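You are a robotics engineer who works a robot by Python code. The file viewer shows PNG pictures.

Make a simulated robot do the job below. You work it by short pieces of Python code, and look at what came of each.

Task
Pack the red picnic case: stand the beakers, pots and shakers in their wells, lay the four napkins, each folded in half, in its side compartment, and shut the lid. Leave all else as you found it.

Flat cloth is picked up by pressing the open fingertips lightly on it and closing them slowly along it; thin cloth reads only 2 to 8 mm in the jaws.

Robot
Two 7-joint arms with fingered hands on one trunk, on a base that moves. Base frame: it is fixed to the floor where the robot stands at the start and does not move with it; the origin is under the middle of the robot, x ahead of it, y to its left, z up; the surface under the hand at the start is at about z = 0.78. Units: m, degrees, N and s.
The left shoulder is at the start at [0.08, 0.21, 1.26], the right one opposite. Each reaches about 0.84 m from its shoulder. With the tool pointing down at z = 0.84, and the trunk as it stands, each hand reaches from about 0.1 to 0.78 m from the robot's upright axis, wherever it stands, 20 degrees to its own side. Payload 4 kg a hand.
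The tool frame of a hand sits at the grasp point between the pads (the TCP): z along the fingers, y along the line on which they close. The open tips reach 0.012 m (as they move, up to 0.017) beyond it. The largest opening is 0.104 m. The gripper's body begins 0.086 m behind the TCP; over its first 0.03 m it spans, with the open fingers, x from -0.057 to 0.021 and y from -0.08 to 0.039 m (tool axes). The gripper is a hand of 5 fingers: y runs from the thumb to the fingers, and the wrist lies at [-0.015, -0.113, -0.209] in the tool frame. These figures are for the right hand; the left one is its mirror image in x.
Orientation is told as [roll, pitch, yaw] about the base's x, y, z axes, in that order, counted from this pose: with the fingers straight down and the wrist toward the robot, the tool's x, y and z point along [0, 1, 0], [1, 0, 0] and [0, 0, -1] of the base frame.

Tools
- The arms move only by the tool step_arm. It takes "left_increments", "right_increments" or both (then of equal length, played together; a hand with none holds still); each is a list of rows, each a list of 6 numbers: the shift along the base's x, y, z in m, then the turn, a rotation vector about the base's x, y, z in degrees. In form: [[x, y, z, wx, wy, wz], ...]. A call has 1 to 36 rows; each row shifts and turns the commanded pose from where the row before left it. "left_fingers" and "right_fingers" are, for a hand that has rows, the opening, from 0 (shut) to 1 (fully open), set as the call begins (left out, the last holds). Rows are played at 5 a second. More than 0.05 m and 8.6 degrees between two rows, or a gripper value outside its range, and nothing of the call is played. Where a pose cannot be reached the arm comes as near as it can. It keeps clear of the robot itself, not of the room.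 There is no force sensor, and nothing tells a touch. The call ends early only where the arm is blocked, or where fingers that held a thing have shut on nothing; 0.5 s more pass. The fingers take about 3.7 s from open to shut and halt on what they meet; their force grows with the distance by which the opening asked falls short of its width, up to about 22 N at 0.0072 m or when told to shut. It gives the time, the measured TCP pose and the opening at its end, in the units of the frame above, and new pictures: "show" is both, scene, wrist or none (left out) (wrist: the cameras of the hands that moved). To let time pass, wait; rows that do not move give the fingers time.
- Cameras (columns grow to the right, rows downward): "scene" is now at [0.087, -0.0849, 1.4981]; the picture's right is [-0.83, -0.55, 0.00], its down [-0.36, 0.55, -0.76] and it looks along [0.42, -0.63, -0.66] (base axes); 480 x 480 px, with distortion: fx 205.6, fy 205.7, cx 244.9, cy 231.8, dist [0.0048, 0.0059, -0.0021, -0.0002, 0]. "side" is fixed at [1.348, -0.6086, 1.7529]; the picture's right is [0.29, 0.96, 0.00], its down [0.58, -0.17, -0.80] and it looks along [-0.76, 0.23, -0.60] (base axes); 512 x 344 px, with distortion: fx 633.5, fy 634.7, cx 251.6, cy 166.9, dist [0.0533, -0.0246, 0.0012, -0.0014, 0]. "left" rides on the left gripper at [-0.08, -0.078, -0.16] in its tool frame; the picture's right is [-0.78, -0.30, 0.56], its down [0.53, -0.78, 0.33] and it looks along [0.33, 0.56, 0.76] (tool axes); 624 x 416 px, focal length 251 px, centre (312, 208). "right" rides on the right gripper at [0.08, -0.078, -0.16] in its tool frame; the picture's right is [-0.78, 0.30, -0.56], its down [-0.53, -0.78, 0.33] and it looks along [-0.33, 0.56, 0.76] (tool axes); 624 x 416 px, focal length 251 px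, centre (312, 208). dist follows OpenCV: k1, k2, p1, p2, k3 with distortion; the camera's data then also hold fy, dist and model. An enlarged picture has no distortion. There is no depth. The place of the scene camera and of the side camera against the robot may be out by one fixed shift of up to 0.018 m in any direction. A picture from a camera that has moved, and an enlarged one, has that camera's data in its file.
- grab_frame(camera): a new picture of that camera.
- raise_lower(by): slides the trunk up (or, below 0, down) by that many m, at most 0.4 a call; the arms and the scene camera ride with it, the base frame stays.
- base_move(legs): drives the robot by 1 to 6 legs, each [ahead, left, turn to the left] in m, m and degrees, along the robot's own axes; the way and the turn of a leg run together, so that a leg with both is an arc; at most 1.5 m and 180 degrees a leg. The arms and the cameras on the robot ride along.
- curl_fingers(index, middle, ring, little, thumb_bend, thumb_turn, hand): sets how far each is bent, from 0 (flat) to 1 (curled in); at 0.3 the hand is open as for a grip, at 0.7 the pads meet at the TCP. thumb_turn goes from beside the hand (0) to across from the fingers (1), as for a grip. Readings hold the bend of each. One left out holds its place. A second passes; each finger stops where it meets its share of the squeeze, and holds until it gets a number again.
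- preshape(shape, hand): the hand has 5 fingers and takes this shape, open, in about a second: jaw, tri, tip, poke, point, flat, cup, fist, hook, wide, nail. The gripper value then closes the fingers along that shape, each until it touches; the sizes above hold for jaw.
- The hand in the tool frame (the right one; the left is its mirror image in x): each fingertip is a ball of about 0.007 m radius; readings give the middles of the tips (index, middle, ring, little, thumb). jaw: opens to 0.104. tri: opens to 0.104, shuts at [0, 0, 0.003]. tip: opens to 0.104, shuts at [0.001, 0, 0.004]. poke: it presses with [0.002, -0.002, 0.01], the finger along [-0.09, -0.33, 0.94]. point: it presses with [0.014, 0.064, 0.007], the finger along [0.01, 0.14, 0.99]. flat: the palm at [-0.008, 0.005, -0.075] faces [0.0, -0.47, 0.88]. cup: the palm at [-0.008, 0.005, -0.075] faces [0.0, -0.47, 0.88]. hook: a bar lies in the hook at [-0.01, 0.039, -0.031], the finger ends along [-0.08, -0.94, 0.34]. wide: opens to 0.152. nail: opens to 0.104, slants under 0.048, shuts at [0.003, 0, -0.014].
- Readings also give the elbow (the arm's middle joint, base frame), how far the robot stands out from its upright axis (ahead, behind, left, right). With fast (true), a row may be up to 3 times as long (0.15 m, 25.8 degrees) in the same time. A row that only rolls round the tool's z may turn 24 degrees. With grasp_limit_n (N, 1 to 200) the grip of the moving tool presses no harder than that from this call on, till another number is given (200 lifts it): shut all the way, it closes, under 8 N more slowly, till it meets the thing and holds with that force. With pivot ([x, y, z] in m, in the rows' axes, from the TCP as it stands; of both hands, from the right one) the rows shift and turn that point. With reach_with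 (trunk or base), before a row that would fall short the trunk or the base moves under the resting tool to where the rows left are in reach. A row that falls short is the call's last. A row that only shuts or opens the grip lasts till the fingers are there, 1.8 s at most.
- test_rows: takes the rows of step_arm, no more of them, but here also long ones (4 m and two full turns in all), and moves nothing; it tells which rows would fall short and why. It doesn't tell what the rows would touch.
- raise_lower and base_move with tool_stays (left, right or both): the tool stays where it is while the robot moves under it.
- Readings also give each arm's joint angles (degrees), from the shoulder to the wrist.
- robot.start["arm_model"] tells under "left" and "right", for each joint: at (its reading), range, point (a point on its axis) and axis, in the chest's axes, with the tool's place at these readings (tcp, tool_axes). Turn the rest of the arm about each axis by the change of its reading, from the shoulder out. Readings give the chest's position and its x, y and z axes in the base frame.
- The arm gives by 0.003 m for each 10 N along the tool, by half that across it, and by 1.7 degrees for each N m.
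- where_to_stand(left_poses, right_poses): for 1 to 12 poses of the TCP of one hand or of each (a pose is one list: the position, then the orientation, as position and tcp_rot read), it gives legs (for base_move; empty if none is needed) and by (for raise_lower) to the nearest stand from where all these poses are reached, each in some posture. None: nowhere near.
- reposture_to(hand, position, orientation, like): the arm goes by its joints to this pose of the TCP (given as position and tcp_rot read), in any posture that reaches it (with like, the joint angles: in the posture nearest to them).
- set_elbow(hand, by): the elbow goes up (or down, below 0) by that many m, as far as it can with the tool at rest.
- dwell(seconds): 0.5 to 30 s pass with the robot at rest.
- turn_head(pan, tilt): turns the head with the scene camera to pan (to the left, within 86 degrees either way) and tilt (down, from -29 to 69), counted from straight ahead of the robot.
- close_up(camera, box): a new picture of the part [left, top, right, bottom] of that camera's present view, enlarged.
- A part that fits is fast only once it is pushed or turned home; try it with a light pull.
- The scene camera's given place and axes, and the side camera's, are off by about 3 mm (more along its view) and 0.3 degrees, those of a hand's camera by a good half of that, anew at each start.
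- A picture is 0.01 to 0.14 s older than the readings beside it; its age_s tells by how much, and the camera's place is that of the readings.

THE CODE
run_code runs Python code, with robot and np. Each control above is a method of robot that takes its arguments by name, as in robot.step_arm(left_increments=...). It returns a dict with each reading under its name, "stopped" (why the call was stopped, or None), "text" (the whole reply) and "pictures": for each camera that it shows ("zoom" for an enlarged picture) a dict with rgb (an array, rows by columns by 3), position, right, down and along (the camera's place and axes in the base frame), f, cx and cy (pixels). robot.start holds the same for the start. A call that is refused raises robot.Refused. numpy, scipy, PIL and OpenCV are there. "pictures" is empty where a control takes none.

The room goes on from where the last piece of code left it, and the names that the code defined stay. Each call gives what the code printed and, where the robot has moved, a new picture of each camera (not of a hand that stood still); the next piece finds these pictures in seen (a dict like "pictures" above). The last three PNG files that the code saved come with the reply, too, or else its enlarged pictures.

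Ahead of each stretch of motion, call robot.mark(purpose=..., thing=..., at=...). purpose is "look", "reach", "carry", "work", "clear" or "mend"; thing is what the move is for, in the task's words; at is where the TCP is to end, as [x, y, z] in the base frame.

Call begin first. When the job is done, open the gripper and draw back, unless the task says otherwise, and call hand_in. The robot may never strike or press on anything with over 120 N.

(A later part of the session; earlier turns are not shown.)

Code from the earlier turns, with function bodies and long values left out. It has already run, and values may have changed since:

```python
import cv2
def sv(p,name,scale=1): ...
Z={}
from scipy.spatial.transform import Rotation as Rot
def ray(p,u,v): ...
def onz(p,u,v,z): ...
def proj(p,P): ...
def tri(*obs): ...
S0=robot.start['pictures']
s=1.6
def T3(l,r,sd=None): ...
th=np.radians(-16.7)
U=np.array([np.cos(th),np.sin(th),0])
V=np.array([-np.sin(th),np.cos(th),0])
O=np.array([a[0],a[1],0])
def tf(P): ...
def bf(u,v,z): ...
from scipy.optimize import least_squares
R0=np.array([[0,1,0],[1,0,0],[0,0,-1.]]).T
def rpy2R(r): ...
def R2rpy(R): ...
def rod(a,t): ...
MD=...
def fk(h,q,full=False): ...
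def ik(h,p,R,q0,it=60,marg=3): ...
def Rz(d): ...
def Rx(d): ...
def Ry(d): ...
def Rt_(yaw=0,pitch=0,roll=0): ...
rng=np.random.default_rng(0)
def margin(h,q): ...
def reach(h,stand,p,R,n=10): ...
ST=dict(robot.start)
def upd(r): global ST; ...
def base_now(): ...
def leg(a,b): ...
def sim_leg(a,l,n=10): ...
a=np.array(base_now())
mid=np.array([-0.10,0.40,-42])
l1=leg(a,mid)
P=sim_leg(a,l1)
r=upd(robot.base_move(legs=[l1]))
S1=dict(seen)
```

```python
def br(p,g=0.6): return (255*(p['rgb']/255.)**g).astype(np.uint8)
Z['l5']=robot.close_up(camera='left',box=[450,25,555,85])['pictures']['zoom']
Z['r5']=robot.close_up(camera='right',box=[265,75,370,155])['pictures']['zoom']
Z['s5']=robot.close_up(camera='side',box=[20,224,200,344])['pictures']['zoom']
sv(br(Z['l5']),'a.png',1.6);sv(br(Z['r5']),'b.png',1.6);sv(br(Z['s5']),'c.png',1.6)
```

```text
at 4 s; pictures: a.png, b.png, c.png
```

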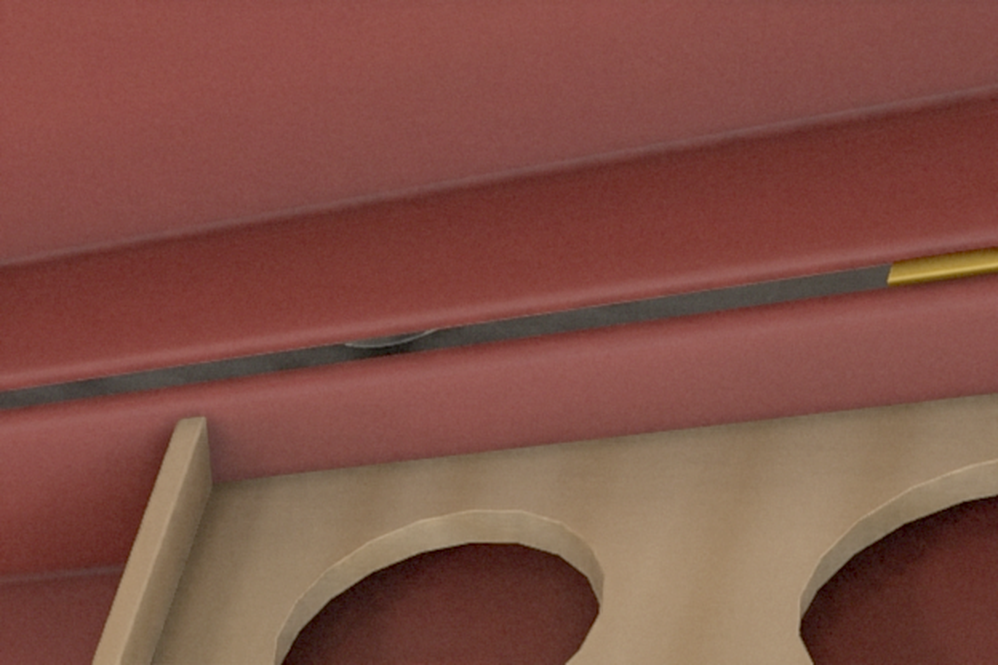

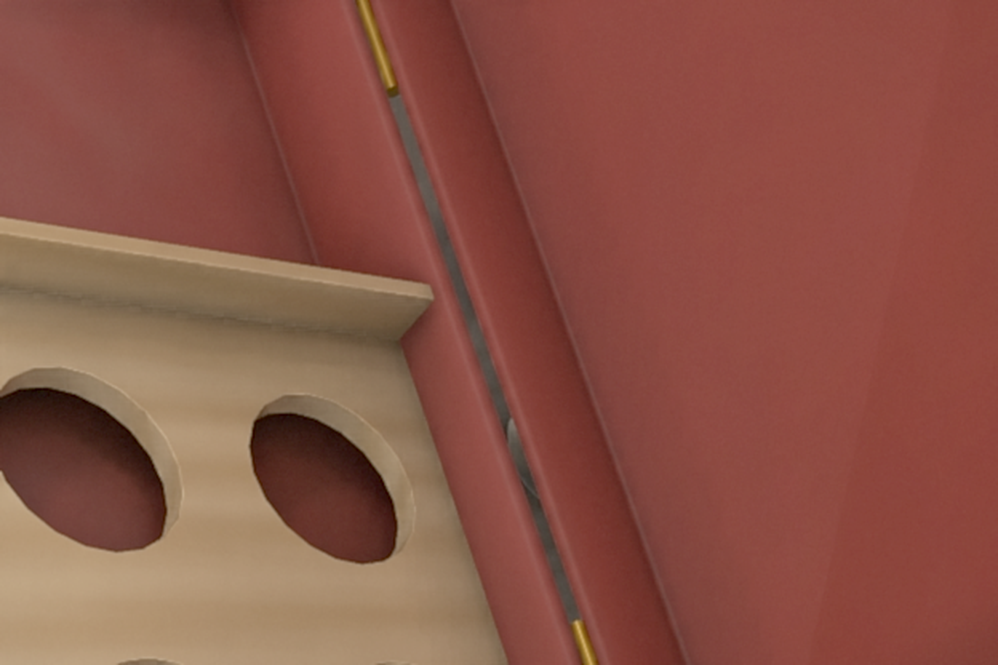

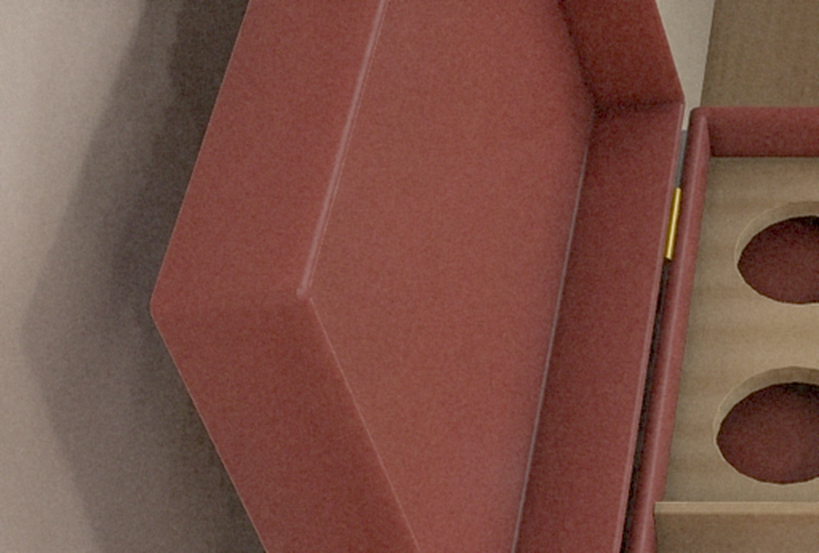

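```python
for uv in [(345,345),(370,347),(390,345),(415,339),(438,329)]: print(tf(onz(Z['l5'],uv[0]/s,uv[1]/s,.781)))
for uv in [(510,418),(510,440),(522,475),(538,498)]: print(tf(onz(Z['r5'],uv[0]/s,uv[1]/s,.781)))
# lid corners
def TT(*o):
    X,e=tri(*o);return tf(X),e
print('lid far top rim',TT((Z['r2'],917/s,412/s),(Z['s5'],303/s,293/s),(S1['scene'],87,171)))
print('lid far top back',TT((Z['r2'],957/s,479/s),(Z['s5'],151/s,304/s)))
print('lid near top rim',TT((S1['right'],470,114),(S0['side'],133,121),(S1['scene'],182,166)))
print('hinge1 ends',TT((Z['l5'],890/s,273/s),(Z['r5'],577/s,621/s)))
print('case corners',TT((Z['l4'],201/s,519/s),(Z['r3'],382/s,58/s)),TT((Z['l4'],841/s,612/s),(Z['r3'],477/s,492/s)),TT((Z['l4'],319/s,214/s),(Z['r3'],690/s,150/s)))
print('table back',tf(onz(Z['l4'],300/s,168/s,.78)),tf(onz(Z['l4'],0,220/s,.78)))
print('table corner',tf(onz(Z['r3'],73/s,645/s,.78)),tf(onz(S1['left'],570,354,.78)))
```

```text
[ 0.2478 -0.5851  0.781 ]
[ 0.242  -0.5833  0.781 ]
[ 0.2377 -0.5831  0.781 ]
[ 0.2326 -0.5839  0.781 ]
[ 0.2283 -0.586   0.781 ]
[ 0.2548 -0.5888  0.781 ]
[ 0.2454 -0.585   0.781 ]
[ 0.2309 -0.5849  0.781 ]
[ 0.2218 -0.5888  0.781 ]
lid far top rim (array([ 0.415 , -0.5822,  1.1399]), [0.0123, 0.0097, 0.0141])
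lid far top back (array([ 0.4316, -0.6214,  1.1371]), [0.0051, 0.0051])
lid near top rim (array([ 0.0402, -0.5843,  1.1416]), [0.0034, 0.001, 0.0041])
hinge1 ends (array([ 0.1376, -0.5251,  0.8397]), [0.0004, 0.0004])
case corners (array([ 0.4258, -0.22  ,  0.84  ]), [0.0006, 0.0006]) (array([ 0.045 , -0.2116,  0.8496]), [0.0043, 0.0043]) (array([ 0.4312, -0.5275,  0.8335]), [0.0012, 0.0012])
table back [ 0.5066 -0.6401  0.78  ] [ 0.952  -0.6431  0.78  ]
table corner [0.0019 0.0003 0.78  ] [-0.0015 -0.002   0.78  ]
at 4 s; pictures: none, as the robot has not moved
```

```python
for uv in [(215,298),(240,295)]: print('skirting foot',tf(onz(S1['scene'],*uv,0)))
for uv in [(545,668),(600,640)]: pass
a=np.array(base_now());goal=np.array([0.36,0.255,-90]);l2=leg(a,goal);P=sim_leg(a,l2)
print(l2,np.hypot(P[:,0]-0.05,P[:,1]+0.025).min())
robot.mark(purpose='reach',thing='beakers',at=[float(x) for x in bf(-0.07,-0.12,1.11)])
r=upd(robot.base_move(legs=[l2]));print(base_now(),r['text'][-120:])
r=upd(robot.turn_head(pan=-5,tilt=50))
```

```text
skirting foot [ 0.0099 -0.6689  0.    ]
skirting foot [-0.1942 -0.6655  0.    ]
[0.3088731652424437, 0.37992929557723465, -47.5] 0.40170180499398217
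(np.float64(0.3633685077498282), np.float64(0.26574912614201734), np.float64(-89.0)) st axes: [[-0.2709, -0.9626, -0.0018], [0.9626, -0.2709, 0.0019], [-0.0023, -0.0012, 1.0]]
head pan, tilt: [-56.4, 40.8]
at 10 s; pictures: scene, right, left, side
```

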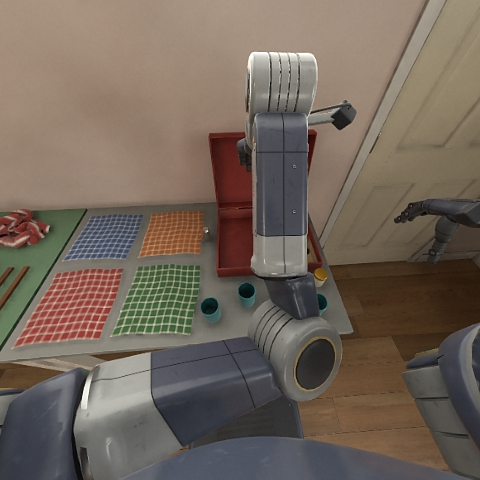

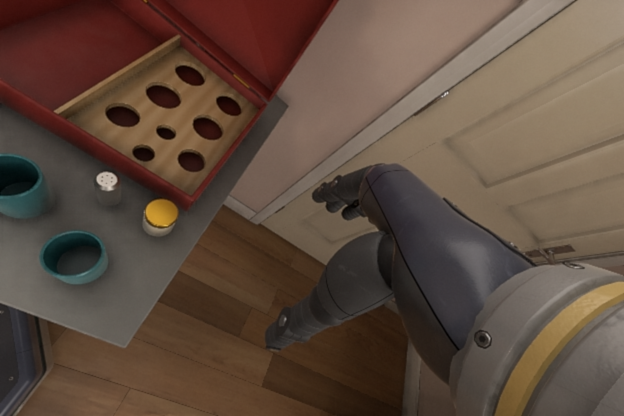

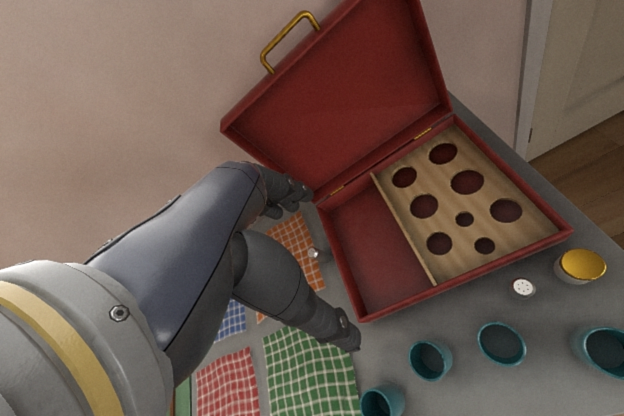

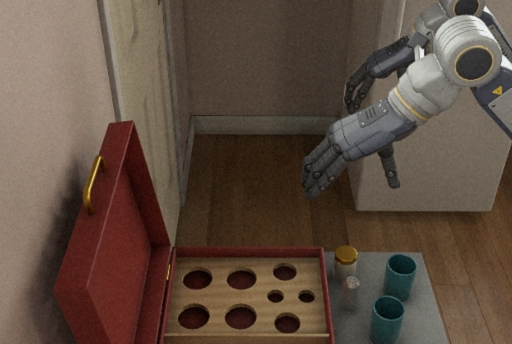

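```python
S2=dict(seen)
from scipy.ndimage import map_coordinates, gaussian_filter
CAM={}
def campose(cam): return robot.grab_frame(camera=cam)['pictures'][cam]
def zoom_at(cam,pts_t,pad=8,ref=None,minw=60):
    p=ref if ref is not None else campose(cam)
    uv=proj(p,np.array([bf(*x) for x in np.atleast_2d(pts_t)]));H,W=p['rgb'].shape[:2]
    lo=uv.min(0)-pad;hi=uv.max(0)+pad;c=(lo+hi)/2;w=max(hi[0]-lo[0],(hi[1]-lo[1])*W/H,minw);h=w*H/W
    w=min(w,W);h=min(h,H)
    x0=np.clip(c[0]-w/2,0,W-w);y0=np.clip(c[1]-h/2,0,H-h)
    return robot.close_up(camera=cam,box=[int(x0),int(y0),int(x0+w),int(y0+h)])['pictures']['zoom']
def circ(c,r,n=72,a0=0,a1=360):
    a=np.radians(np.linspace(a0,a1,n,endpoint=False));return np.c_[c[0]+r*np.cos(a),c[1]+r*np.sin(a),np.full(n,c[2])]
def BF(P): P=np.atleast_2d(P);return O+P[:,:1]*U+P[:,1:2]*V+P[:,2:3]*np.array([0,0,1.])
def pt(p,P): return proj(p,BF(P))
def draw(p,curves,scale=1.6,g=0.7,col=(0,255,0)):
    im=cv2.resize(br(p,g),None,fx=scale,fy=scale,interpolation=cv2.INTER_CUBIC)
    for c in curves:
        for x,y in (pt(p,c)+0.5)*scale-0.5:
            if abs(x)<1e4 and abs(y)<1e4: cv2.circle(im,(int(round(x*4)),int(round(y*4))),4,col,-1,cv2.LINE_AA,2)
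    return im
OBJ=dict(b1=[.1129,-.0755,.862,.032],b2=[.2193,-.119,.862,.032],b3=[.3268,-.1295,.862,.032],b4=[.4402,-.0884,.862,.032],pot=[.069,-.176,.847,.025],sh=[.149,-.174,.853,.012],sh2=[.479,-.405,.848,.012])
WEL=dict(wp1=[.0891,-.298,.815,.029],wp2=[.2165,-.298,.815,.029],ws1=[.1535,-.2582,.815,.02],ws2=[.1535,-.3176,.815,.02],wb1=[.1054,-.384,.815,.035],wb2=[.1998,-.384,.815,.035],wb3=[.105,-.470,.815,.035],wb4=[.199,-.470,.815,.035])
wp=np.vstack([circ(w,w[3],24) for w in WEL.values()])
ZL=zoom_at('left',wp);ZR=zoom_at('right',wp)
op=np.vstack([circ(OBJ[k],OBJ[k][3],24) for k in ['b1','b2','b3','pot','sh']])
ZL2=zoom_at('left',op)
sv(draw(ZL,[wp]),'a.png');sv(draw(ZR,[wp]),'b.png');sv(draw(ZL2,[op]),'c.png')
```

```text
at 10 s; pictures: a.png, b.png, c.png
```

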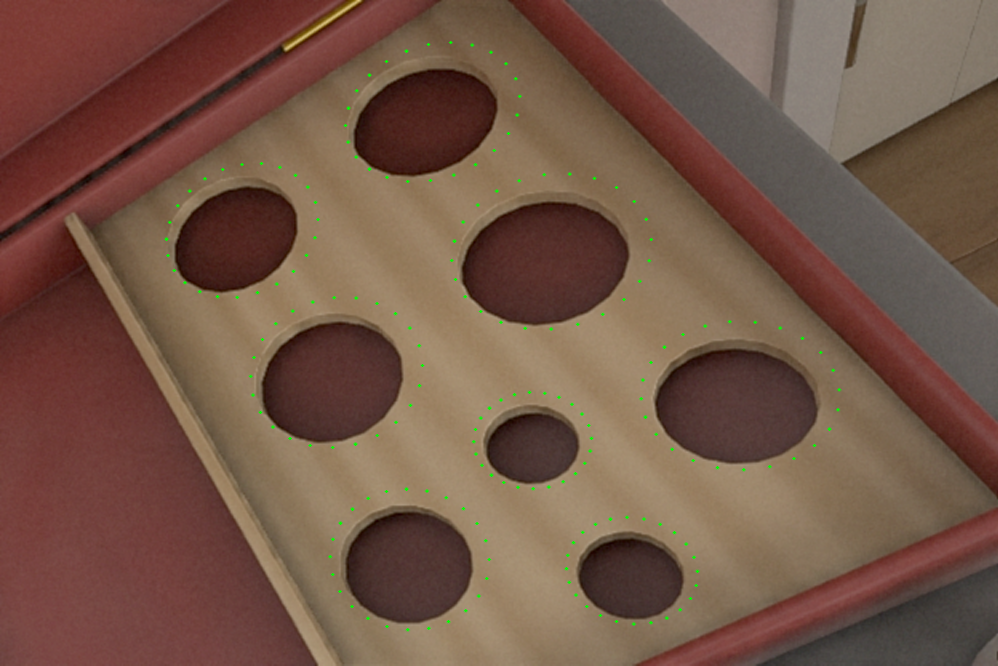

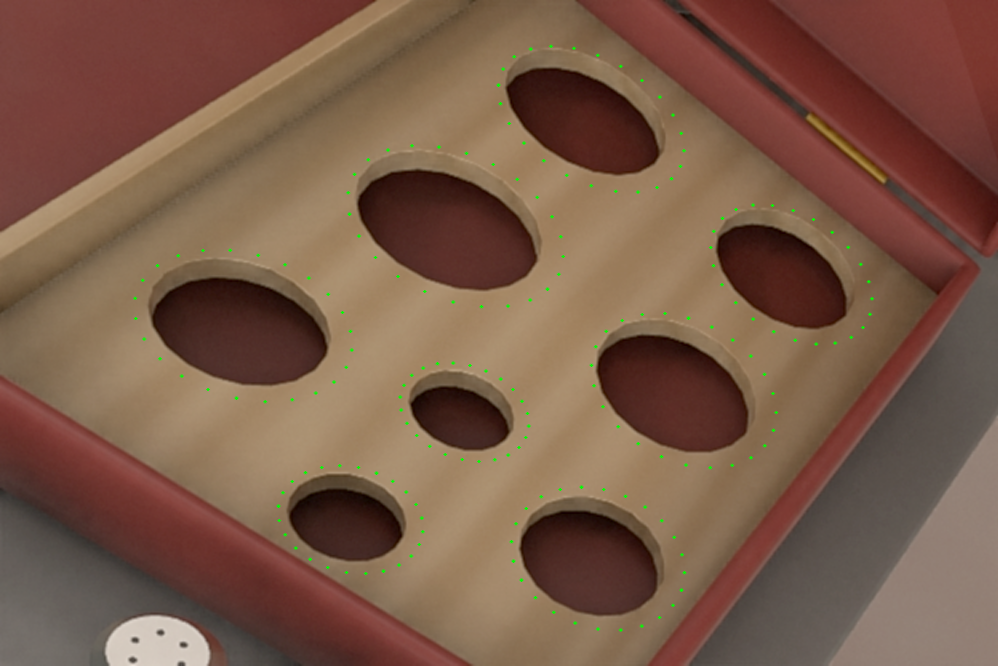

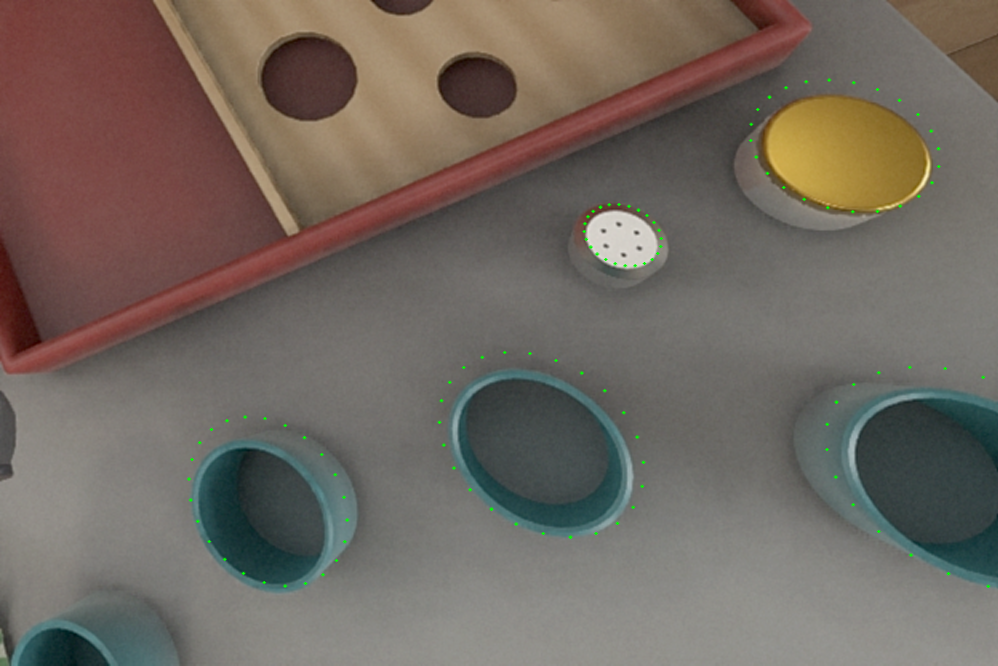

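```python
from scipy import ndimage as ndi
def rays(p,uv):
    uv=np.atleast_2d(uv).astype(float)
    if 'dist' in p and p['dist'] is not None:
        K=np.array([[p['f'],0,p['cx']],[0,p['fy'],p['cy']],[0,0,1.]]);xy=cv2.undistortPoints(uv[:,None,:],K,np.array(p['dist'],float))[:,0]
    else: xy=(uv-[p['cx'],p['cy']])/p['f']
    d=xy[:,:1]*p['right']+xy[:,1:]*p['down']+p['along']
    return tf(p['position']),np.c_[d@U,d@V,d[:,2]]
def planez(p,uv,z):
    o,d=rays(p,uv);return o+d*((z-o[2])/d[:,2:3])
def contour_of(mask,seed,up=1):
    lab,n=ndi.label(mask);l=lab[int(round(seed[1])),int(round(seed[0]))]
    if l==0: return None
    m=ndi.binary_fill_holes(lab==l)
    c=max(cv2.findContours(m.astype(np.uint8),cv2.RETR_EXTERNAL,cv2.CHAIN_APPROX_NONE)[0],key=len)[:,0].astype(float)
    ce=c.mean(0);d=c-ce;c=c+0.5*d/np.linalg.norm(d,axis=1,keepdims=True)
    H,W=mask.shape;ok=(c[:,0]>1)&(c[:,0]<W-2)&(c[:,1]>1)&(c[:,1]<H-2)
    return c[ok]
def well_cont(p,w):
    f=gaussian_filter(p['rgb'].astype(float),(0.7,0.7,0));g=f[...,1]
    sd=pt(p,w[:3])[0];ring=pt(p,circ(w,w[3]+0.008,24));H,W=g.shape
    if not(0<=sd[0]<W and 0<=sd[1]<H): return None
    gi=g[int(sd[1]),int(sd[0])];go=np.median(map_coordinates(g,ring[:,::-1].T,order=1,mode='nearest'))
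    return contour_of(g<gi+0.33*(go-gi),sd)
def well_res(p,c,w,zt,t):
    d1=np.linalg.norm(planez(p,c,zt)[:,:2]-w[:2],axis=1);d2=np.linalg.norm(planez(p,c,zt-t)[:,:2]-w[:2],axis=1)
    return np.maximum(d1,d2)-w[2]
names=list(WEL);C={(k,i):well_cont(p,WEL[k]) for k in names for i,p in enumerate([ZL,ZR])}
def res(x):
    return np.concatenate([well_res(p,C[k,i],x[2+3*j:5+3*j],x[0],x[1]) for j,k in enumerate(names) for i,p in enumerate([ZL,ZR])])
x0=np.r_[.815,.006,np.concatenate([[WEL[k][0],WEL[k][1],WEL[k][3]-.005] for k in names])]
so=least_squares(res,x0,loss='soft_l1',f_scale=.001);print(so.x[:2],np.std(so.fun))
for j,k in enumerate(names):
    w=so.x[2+3*j:5+3*j];print(k,w,[least_squares(lambda y:well_res(p,C[k,i],y,*so.x[:2]),w).x for i,p in enumerate([ZL,ZR])]);WEL[k]=[w[0],w[1],so.x[0],w[2]]
ZR2=zoom_at('right',np.vstack([circ(OBJ[k],OBJ[k][3],24) for k in ['b1','b2','pot','sh']]),pad=20)
ZL3=zoom_at('left',np.vstack([circ(OBJ[k],OBJ[k][3],24) for k in ['b2','b3','b4']]),pad=10)
sv(draw(ZR2,[op]),'b.png');sv(draw(ZL3,[op]),'c.png')
sv(draw(ZL,[circ(w,w[3],36) for w in WEL.values()]),'a.png')
```

```text
[0.8164 0.0104] 0.0005565139211688648
wp1 [ 0.0909 -0.2969  0.0245] [array([ 0.0905, -0.2969,  0.0248]), array([ 0.0912, -0.2969,  0.0242])]
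wp2 [ 0.2182 -0.2972  0.0243] [array([ 0.2183, -0.2967,  0.0243]), array([ 0.218 , -0.2976,  0.0242])]
ws1 [ 0.1552 -0.2578  0.0169] [array([ 0.1546, -0.2572,  0.0168]), array([ 0.1559, -0.2584,  0.0172])]
ws2 [ 0.1545 -0.3167  0.0164] [array([ 0.1544, -0.3165,  0.0166]), array([ 0.1545, -0.3169,  0.0163])]
wb1 [ 0.1088 -0.3825  0.03  ] [array([ 0.1089, -0.3825,  0.03  ]), array([ 0.1086, -0.3825,  0.0299])]
wb2 [ 0.203 -0.383  0.03 ] [array([ 0.2033, -0.3827,  0.03  ]), array([ 0.2026, -0.3832,  0.03  ])]
wb3 [ 0.1085 -0.4694  0.0298] [array([ 0.1089, -0.4697,  0.0298]), array([ 0.1082, -0.4691,  0.0297])]
wb4 [ 0.2027 -0.4699  0.0298] [array([ 0.2032, -0.4699,  0.0298]), array([ 0.2022, -0.4699,  0.0298])]
at 10 s; pictures: b.png, c.png, a.png
```

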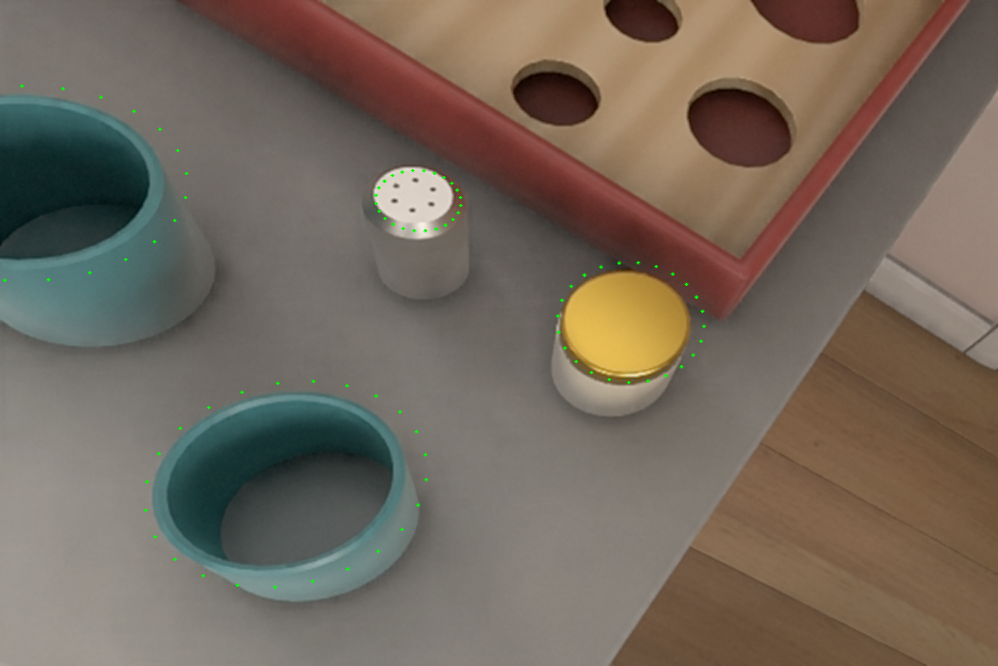

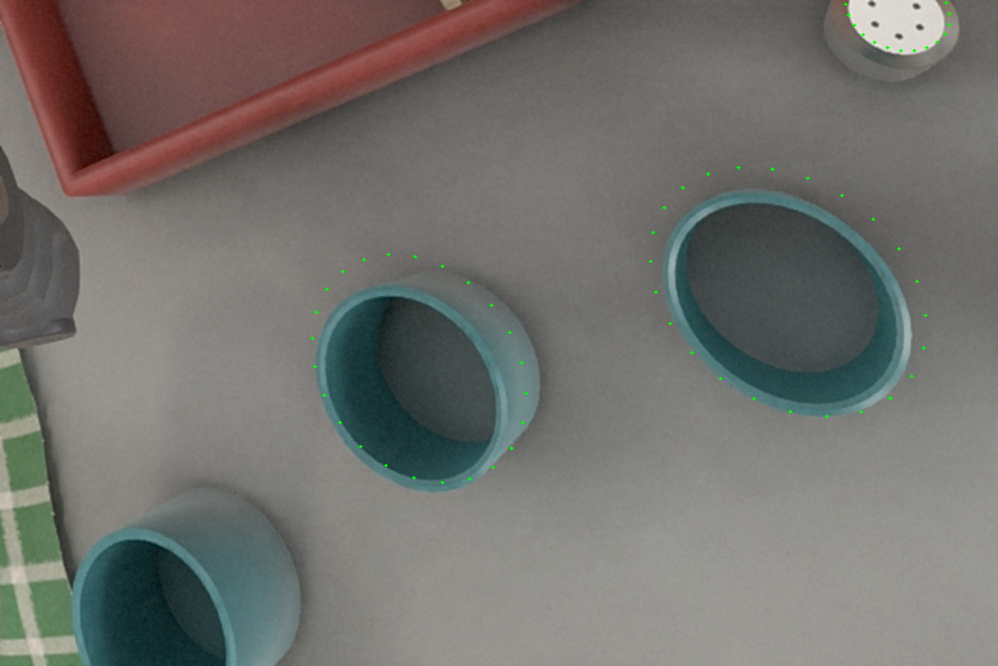

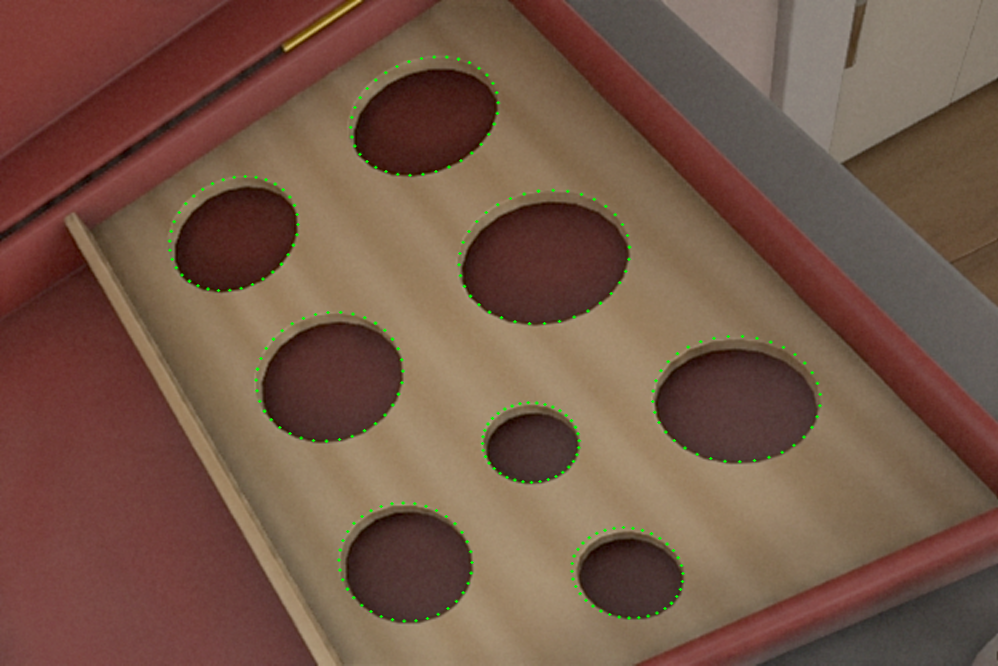

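```python
def cup_cont(p,o):
    f=gaussian_filter(p['rgb'].astype(float),(0.6,0.6,0));lum=f.sum(2);t=(f[...,1]+f[...,2])/2-f[...,0]
    return f,lum,t
def snap(p,curve,chan,sign=0,w=6):
    uv=pt(p,curve);tan=np.gradient(uv,axis=0);n=np.c_[tan[:,1],-tan[:,0]];n/=np.linalg.norm(n,axis=1,keepdims=True)
    c=pt(p,curve.mean(0))[0]
    if np.mean(np.sum(n*(uv-c),1))<0:n=-n
    ss=np.arange(-w,w+.01,.25);out=[];H,W=chan.shape
    for q,nn in zip(uv,n):
        if not(w<q[0]<W-w and w<q[1]<H-w): continue
        L=q+ss[:,None]*nn;g=np.gradient(map_coordinates(chan,L[:,::-1].T,order=3 if False else 1));g=ndi.gaussian_filter1d(g,2)
        g=np.abs(g) if sign==0 else sign*g;i=np.argmax(g)
        if 0<i<len(ss)-1: out.append(L[i])
    return np.array(out)
def fitcirc(views,c,r,chanf,sign,fixz=None,ws=(10,5,3),arc=(0,360)):
    x=np.array([c[0],c[1],c[2] if fixz is None else fixz,r]);ch=[chanf(p) for p in views]
    for w in ws:
        E=[snap(p,circ(x,x[3],90,*arc),cc,sign,w) for p,cc in zip(views,ch)]
        def res(y):
            z=y[2] if fixz is None else fixz
            return np.concatenate([np.linalg.norm(planez(p,e,z)[:,:2]-y[:2],axis=1)-y[3] for p,e in zip(views,E) if len(e)]+[[1e-3*(y[2]-x[2])]])
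        so=least_squares(res,x,loss='cauchy',f_scale=.0004,x_scale=.001);x=so.x
    return x,float(np.median(np.abs(so.fun)))
lumf=lambda p: gaussian_filter(p['rgb'].astype(float).sum(2),0.6)
def yelf(p):
    f=gaussian_filter(p['rgb'].astype(float),(0.6,0.6,0));return f[...,0]-f[...,2]
G={}
G['b1']=fitcirc([ZL2,ZR2],[.113,-.072,.864],.026,lumf,1)
G['b2']=fitcirc([ZL3,ZR2],[.219,-.116,.864],.026,lumf,1)
zt=G['b2'][0][2]
G['b3']=fitcirc([ZL3],[.328,-.125,zt],.026,lumf,1,fixz=zt)
c4=planez(ZL3,[[155/s,628/s]],zt)[0]
G['b4']=fitcirc([ZL3],c4,.026,lumf,1,fixz=zt)
G['pot']=fitcirc([ZL2,ZR2],[.070,-.174,.847],.022,yelf,-1)
G['sh']=fitcirc([ZL2,ZR2],[.150,-.173,.855],.0105,lumf,-1,ws=(6,4,3))
for k,v in G.items(): print(k,v)
cs=[circ(v[0],v[0][3],36) for v in G.values()]
for k in ['b1','b2','b3','b4']:
    x=G[k][0];cs+= [circ([x[0],x[1],.78],.027,36),circ(x,x[3]+.003,36)]
x=G['pot'][0];cs+=[circ([x[0],x[1],.78],.022,36)]
x=G['sh'][0];cs+=[circ([x[0],x[1],.78],.014,36)]
sv(draw(ZR2,cs),'b.png');sv(draw(ZL3,cs),'c.png');sv(draw(ZL2,cs),'a.png')
```

```text
b1 (array([ 0.1141, -0.0732,  0.8643,  0.026 ]), 0.00024205760591742773)
b2 (array([ 0.2202, -0.1162,  0.8653,  0.0262]), 0.00028590948039130745)
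b3 (array([ 0.331 , -0.125 ,  0.8653,  0.0255]), 1.785191178950256e-05)
b4 (array([ 0.4465, -0.0835,  0.8653,  0.0255]), 5.0945315151755544e-05)
pot (array([ 0.0702, -0.1734,  0.8486,  0.0218]), 0.0001696457727065892)
sh (array([ 0.1506, -0.1727,  0.8568,  0.011 ]), 0.00030420537216923477)
at 10 s; pictures: b.png, c.png, a.png
```

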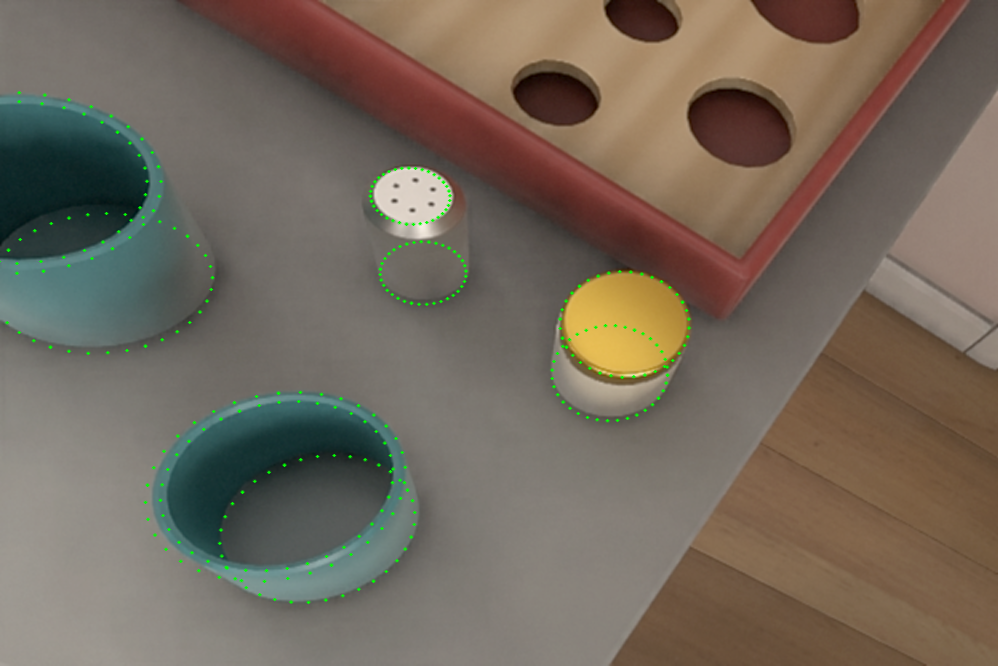

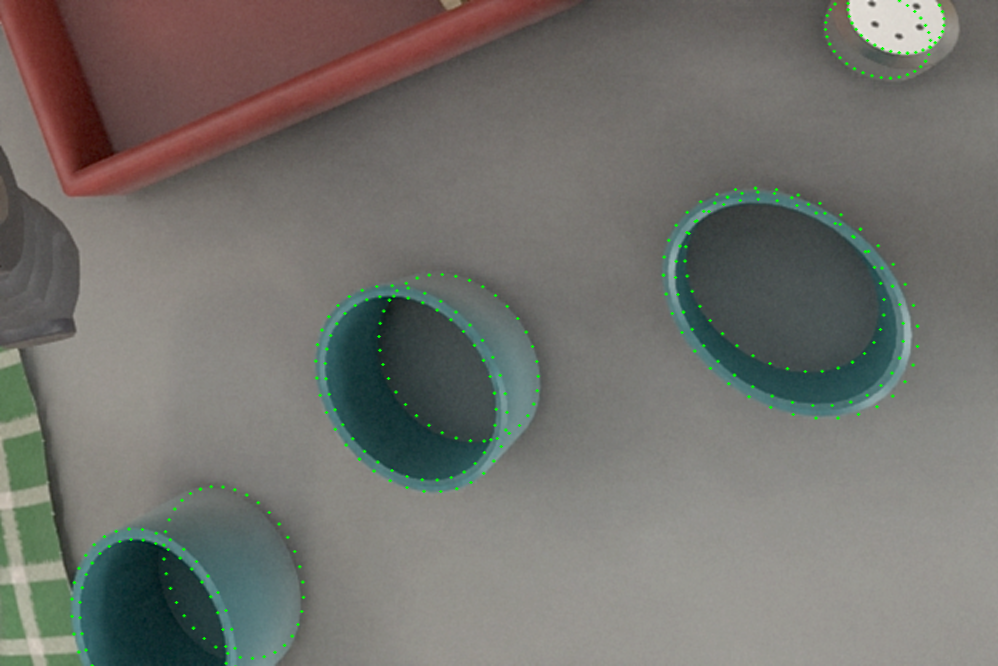

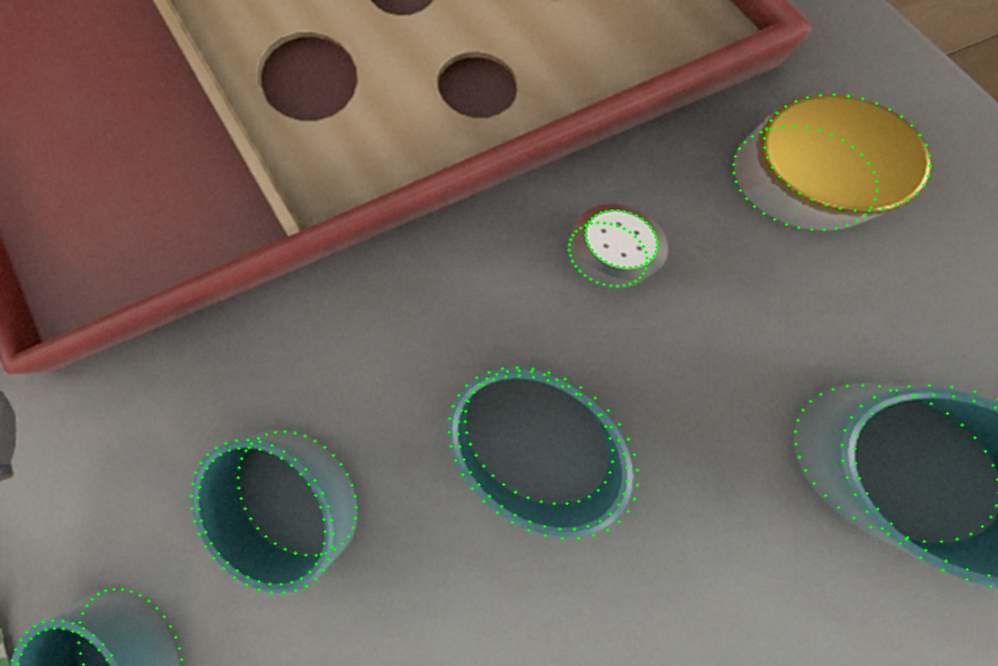

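```python
from scipy.interpolate import PchipInterpolator
from scipy.spatial.transform import Slerp
RT=Rz(np.degrees(th))   # table -> base
def meas(h): return tf(ST[h+'_position']),RT.T@rpy2R(ST[h+'_tcp_rot'])
CMD={}
def sync(h=None):
    for k in ([h] if h else ['left','right']): CMD[k]=meas(k)
sync()
def ypr(R):
    M=R@R0.T;y,p,r=Rot.from_matrix(M).as_euler('ZYX',degrees=True);return np.round([(y+90+180)%360-180,p,r],1)
def smooth_path(start,wps,rad=0.03):
    """dense poses through waypoints with rounded corners"""
    Ps=[np.array(start[0],float)]+[np.array(w[0],float) for w in wps];Rs=[start[1]]
    for w in wps: Rs.append(w[1] if len(w)>1 and w[1] is not None else Rs[-1])
    seg=[max(np.linalg.norm(Ps[i+1]-Ps[i]),np.degrees(Rot.from_matrix(Rs[i+1]@Rs[i].T).magnitude())*0.05/8.6,1e-6) for i in range(len(Ps)-1)]
    S=np.r_[0,np.cumsum(seg)];n=max(int(S[-1]/0.001),8);ss=np.linspace(0,S[-1],n)
    P=np.stack([np.interp(ss,S,[p[k] for p in Ps]) for k in range(3)],1);Rr=Slerp(S,Rot.from_matrix(Rs))(ss)
    m=min(int(rad/0.001),n//3)
    if m>1 and len(wps)>1:
        Pp=np.vstack([2*P[0]-P[m:0:-1],P,2*P[-1]-P[-2:-m-2:-1]]);k=np.hanning(2*m+1);k/=k.sum()
        P=np.stack([np.convolve(Pp[:,j],k,'valid') for j in range(3)],1)
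    return ss,P,Rr
def ease(n):
    w=np.ones(n)
    if n>=3: w[0]=.55;w[-1]=.4
    if n>=6: w[-2]=.75
    return np.cumsum(w)/w.sum()
def sample(path,n):
    ss,P,Rr=path;out=[]
    for f in ease(n):
        x=f*(len(ss)-1);i=min(int(x),len(ss)-2);a=x-i
        out.append((P[i]*(1-a)+P[i+1]*a,Rr[int(round(x))].as_matrix()))
    return out
def rows_of(start,poses):
    rows=[];p,R=start
    for q,Q in poses:
        rows.append([float(x) for x in np.r_[RT@(np.array(q)-p),RT@np.degrees(Rot.from_matrix(Q@R.T).as_rotvec())]]);p,R=np.array(q),Q
    return rows
def plan(step=0.042,rad=0.03,n=None,**hw):
    paths={h:smooth_path(CMD[h],w,rad) for h,w in hw.items() if w}
    if n is None:
        L=max(p[0][-1] for p in paths.values());n=1
        while L*np.max(np.diff(np.r_[0,ease(n)]))>step: n+=1
    return {h:sample(p,n) for h,p in paths.items()}
def test(poses):
    return robot.test_rows(**{h+'_increments':rows_of(CMD[h],ps) for h,ps in poses.items()})['text']
def state(hs=('left','right')):
    for h in hs:
        p,R=meas(h);print(h,p,ypr(R),'w',ST[h+'_width'],'err',(p-CMD[h][0]).round(4),'q',ST[h+'_joint angles'],'elb',tf(ST[h+'_elbow']).round(2))
def play(poses,fingers=None,quiet=False,**kw):
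    a={h+'_increments':rows_of(CMD[h],ps) for h,ps in poses.items()}
    for h,f in (fingers or {}).items(): a[h+'_fingers']=float(f)
    r=upd(robot.step_arm(**a,**kw))
    for h,ps in poses.items(): CMD[h]=(np.array(ps[-1][0]),ps[-1][1])
    extra=[l for l in r['text'].split('\n') if l.split(':')[0] not in robot.start]
    if extra: print(extra)
    if not quiet: state(poses.keys())
    return r
def go(fingers=None,step=0.042,rad=0.03,n=None,left=None,right=None,**kw):
    return play(plan(step,rad,n,left=left,right=right),fingers,**kw)
def mark(purpose,thing,p): robot.mark(purpose=purpose,thing=thing,at=[float(x) for x in bf(*p)])
for k,v in G.items(): OBJ[k]=list(v[0])
state()
b=OBJ['b1']
pl=plan(left=[((0.66,-0.22,1.10),Rt_())],right=[((b[0]+.0025,b[1],0.92),Rt_())])
print(test(pl))
mark('reach','beaker',(b[0]+.0025,b[1],0.92))
r=upd(robot.preshape(shape='tri',hand='right'));print(ST['right_fingertips'],ST['right_bend'],ST['right_width'])
```

```text
left [ 0.2882 -0.2242  1.2015] [1.  0.  0.1] w 0.1037 err [0. 0. 0.] q [-70.5, 80.0, 40.9, 81.2, -68.5, -98.2, 2.8] elb [0.3  0.1  1.19]
right [-0.0574 -0.114   1.1086] [1.  0.1 0.1] w 0.1037 err [0. 0. 0.] q [89.3, 56.9, -44.5, 113.4, 66.7, -103.0, -0.9] elb [-0.09  0.19  1.08]
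every row is in reach
left fingertips at the last pose, as now bent (base frame): [[1.063, -0.421, 1.097], [1.079, -0.427, 1.096], [1.095, -0.433, 1.1], [1.11, -0.434, 1.119], [1.102, -0.311, 1.098]]
right fingertips at the last pose, as now bent (base frame): [[0.597, -0.128, 0.918], [0.58, -0.124, 0.917], [0.564, -0.119, 0.921], [0.55, -0.113, 0.94], [0.624, -0.014, 0.919]]
[[0.0084, 0.058, 0.0028], [-0.0085, 0.0591, 0.004], [-0.0252, -0.0081, -0.05], [-0.0369, -0.0091, -0.0562], [-0.0003, -0.0585, 0.0018]] [0.31, 0.3, 0.92, 0.92, 0.3, 0.97] 0.102
at 10 s; pictures: scene, side
```

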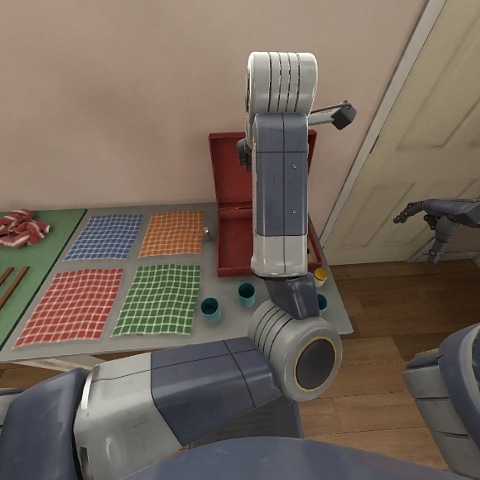

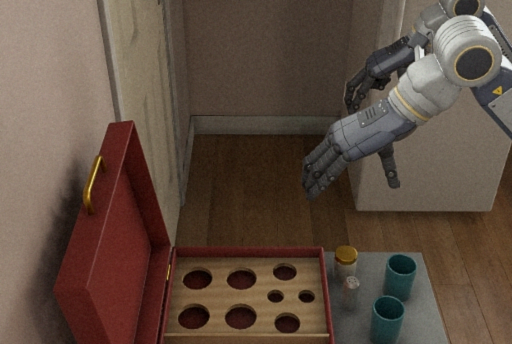

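```python
b=OBJ['b1']
mark('reach','beaker',(b[0],b[1],0.895))
r=go(left=[((0.66,-0.22,1.10),Rt_())],right=[((b[0]-.01,b[1],0.95),Rt_()),((b[0],b[1],0.895),Rt_())],fingers={'right':0.074/0.104})
print(ST['right_fingertips'],ST['chest position'])
def snapz(cam,pts,name,curves=(),pad=8,g=0.7,minw=60):
    p=zoom_at(cam,pts,pad=pad,minw=minw);sv(draw(p,curves,g=g,scale=1.6 if cam!='scene' else 2),name);return p
cb=[circ(b,.028,36),circ([b[0],b[1],.782],.028,36)]
pp=[[b[0]-.08,b[1]-.08,.80],[b[0]+.08,b[1]+.08,1.0],[b[0],b[1]+.08,.8],[b[0],b[1]-.08,1.0]]
snapz('side',pp,'a.png',cb);snapz('right',np.vstack(cb),'b.png',cb,pad=70);snapz('left',pp,'c.png',cb)
```

```text
["left joints allow a turn about the tool's z of: [130.0, -200.0]", "right joints allow a turn about the tool's z of: [110.0, -240.0]"]
left [ 0.6615 -0.2193  1.1002] [-0.1  0.2  0. ] w 0.1037 err [0.0015 0.0007 0.0002] q [-30.0, 72.5, 64.3, 109.5, -43.8, -104.3, -59.8] elb [ 0.42 -0.05  1.16]
right [ 0.1154 -0.0728  0.8963] [-0.2  0.  -0.2] w 0.076 err [0.0013 0.0004 0.0013] q [84.8, -34.1, -42.7, 130.8, 5.7, -79.4, -51.1] elb [0.33 0.21 1.02]
[[0.0089, 0.0444, 0.0038], [-0.0085, 0.0441, 0.0044], [-0.0247, -0.0073, -0.0553], [-0.0373, -0.0078, -0.0624], [0.0005, -0.0449, 0.0027]] [0.9389, 0.1789, 1.2595]
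at 14 s; pictures: scene, right, left, side, a.png, b.png, c.png
```

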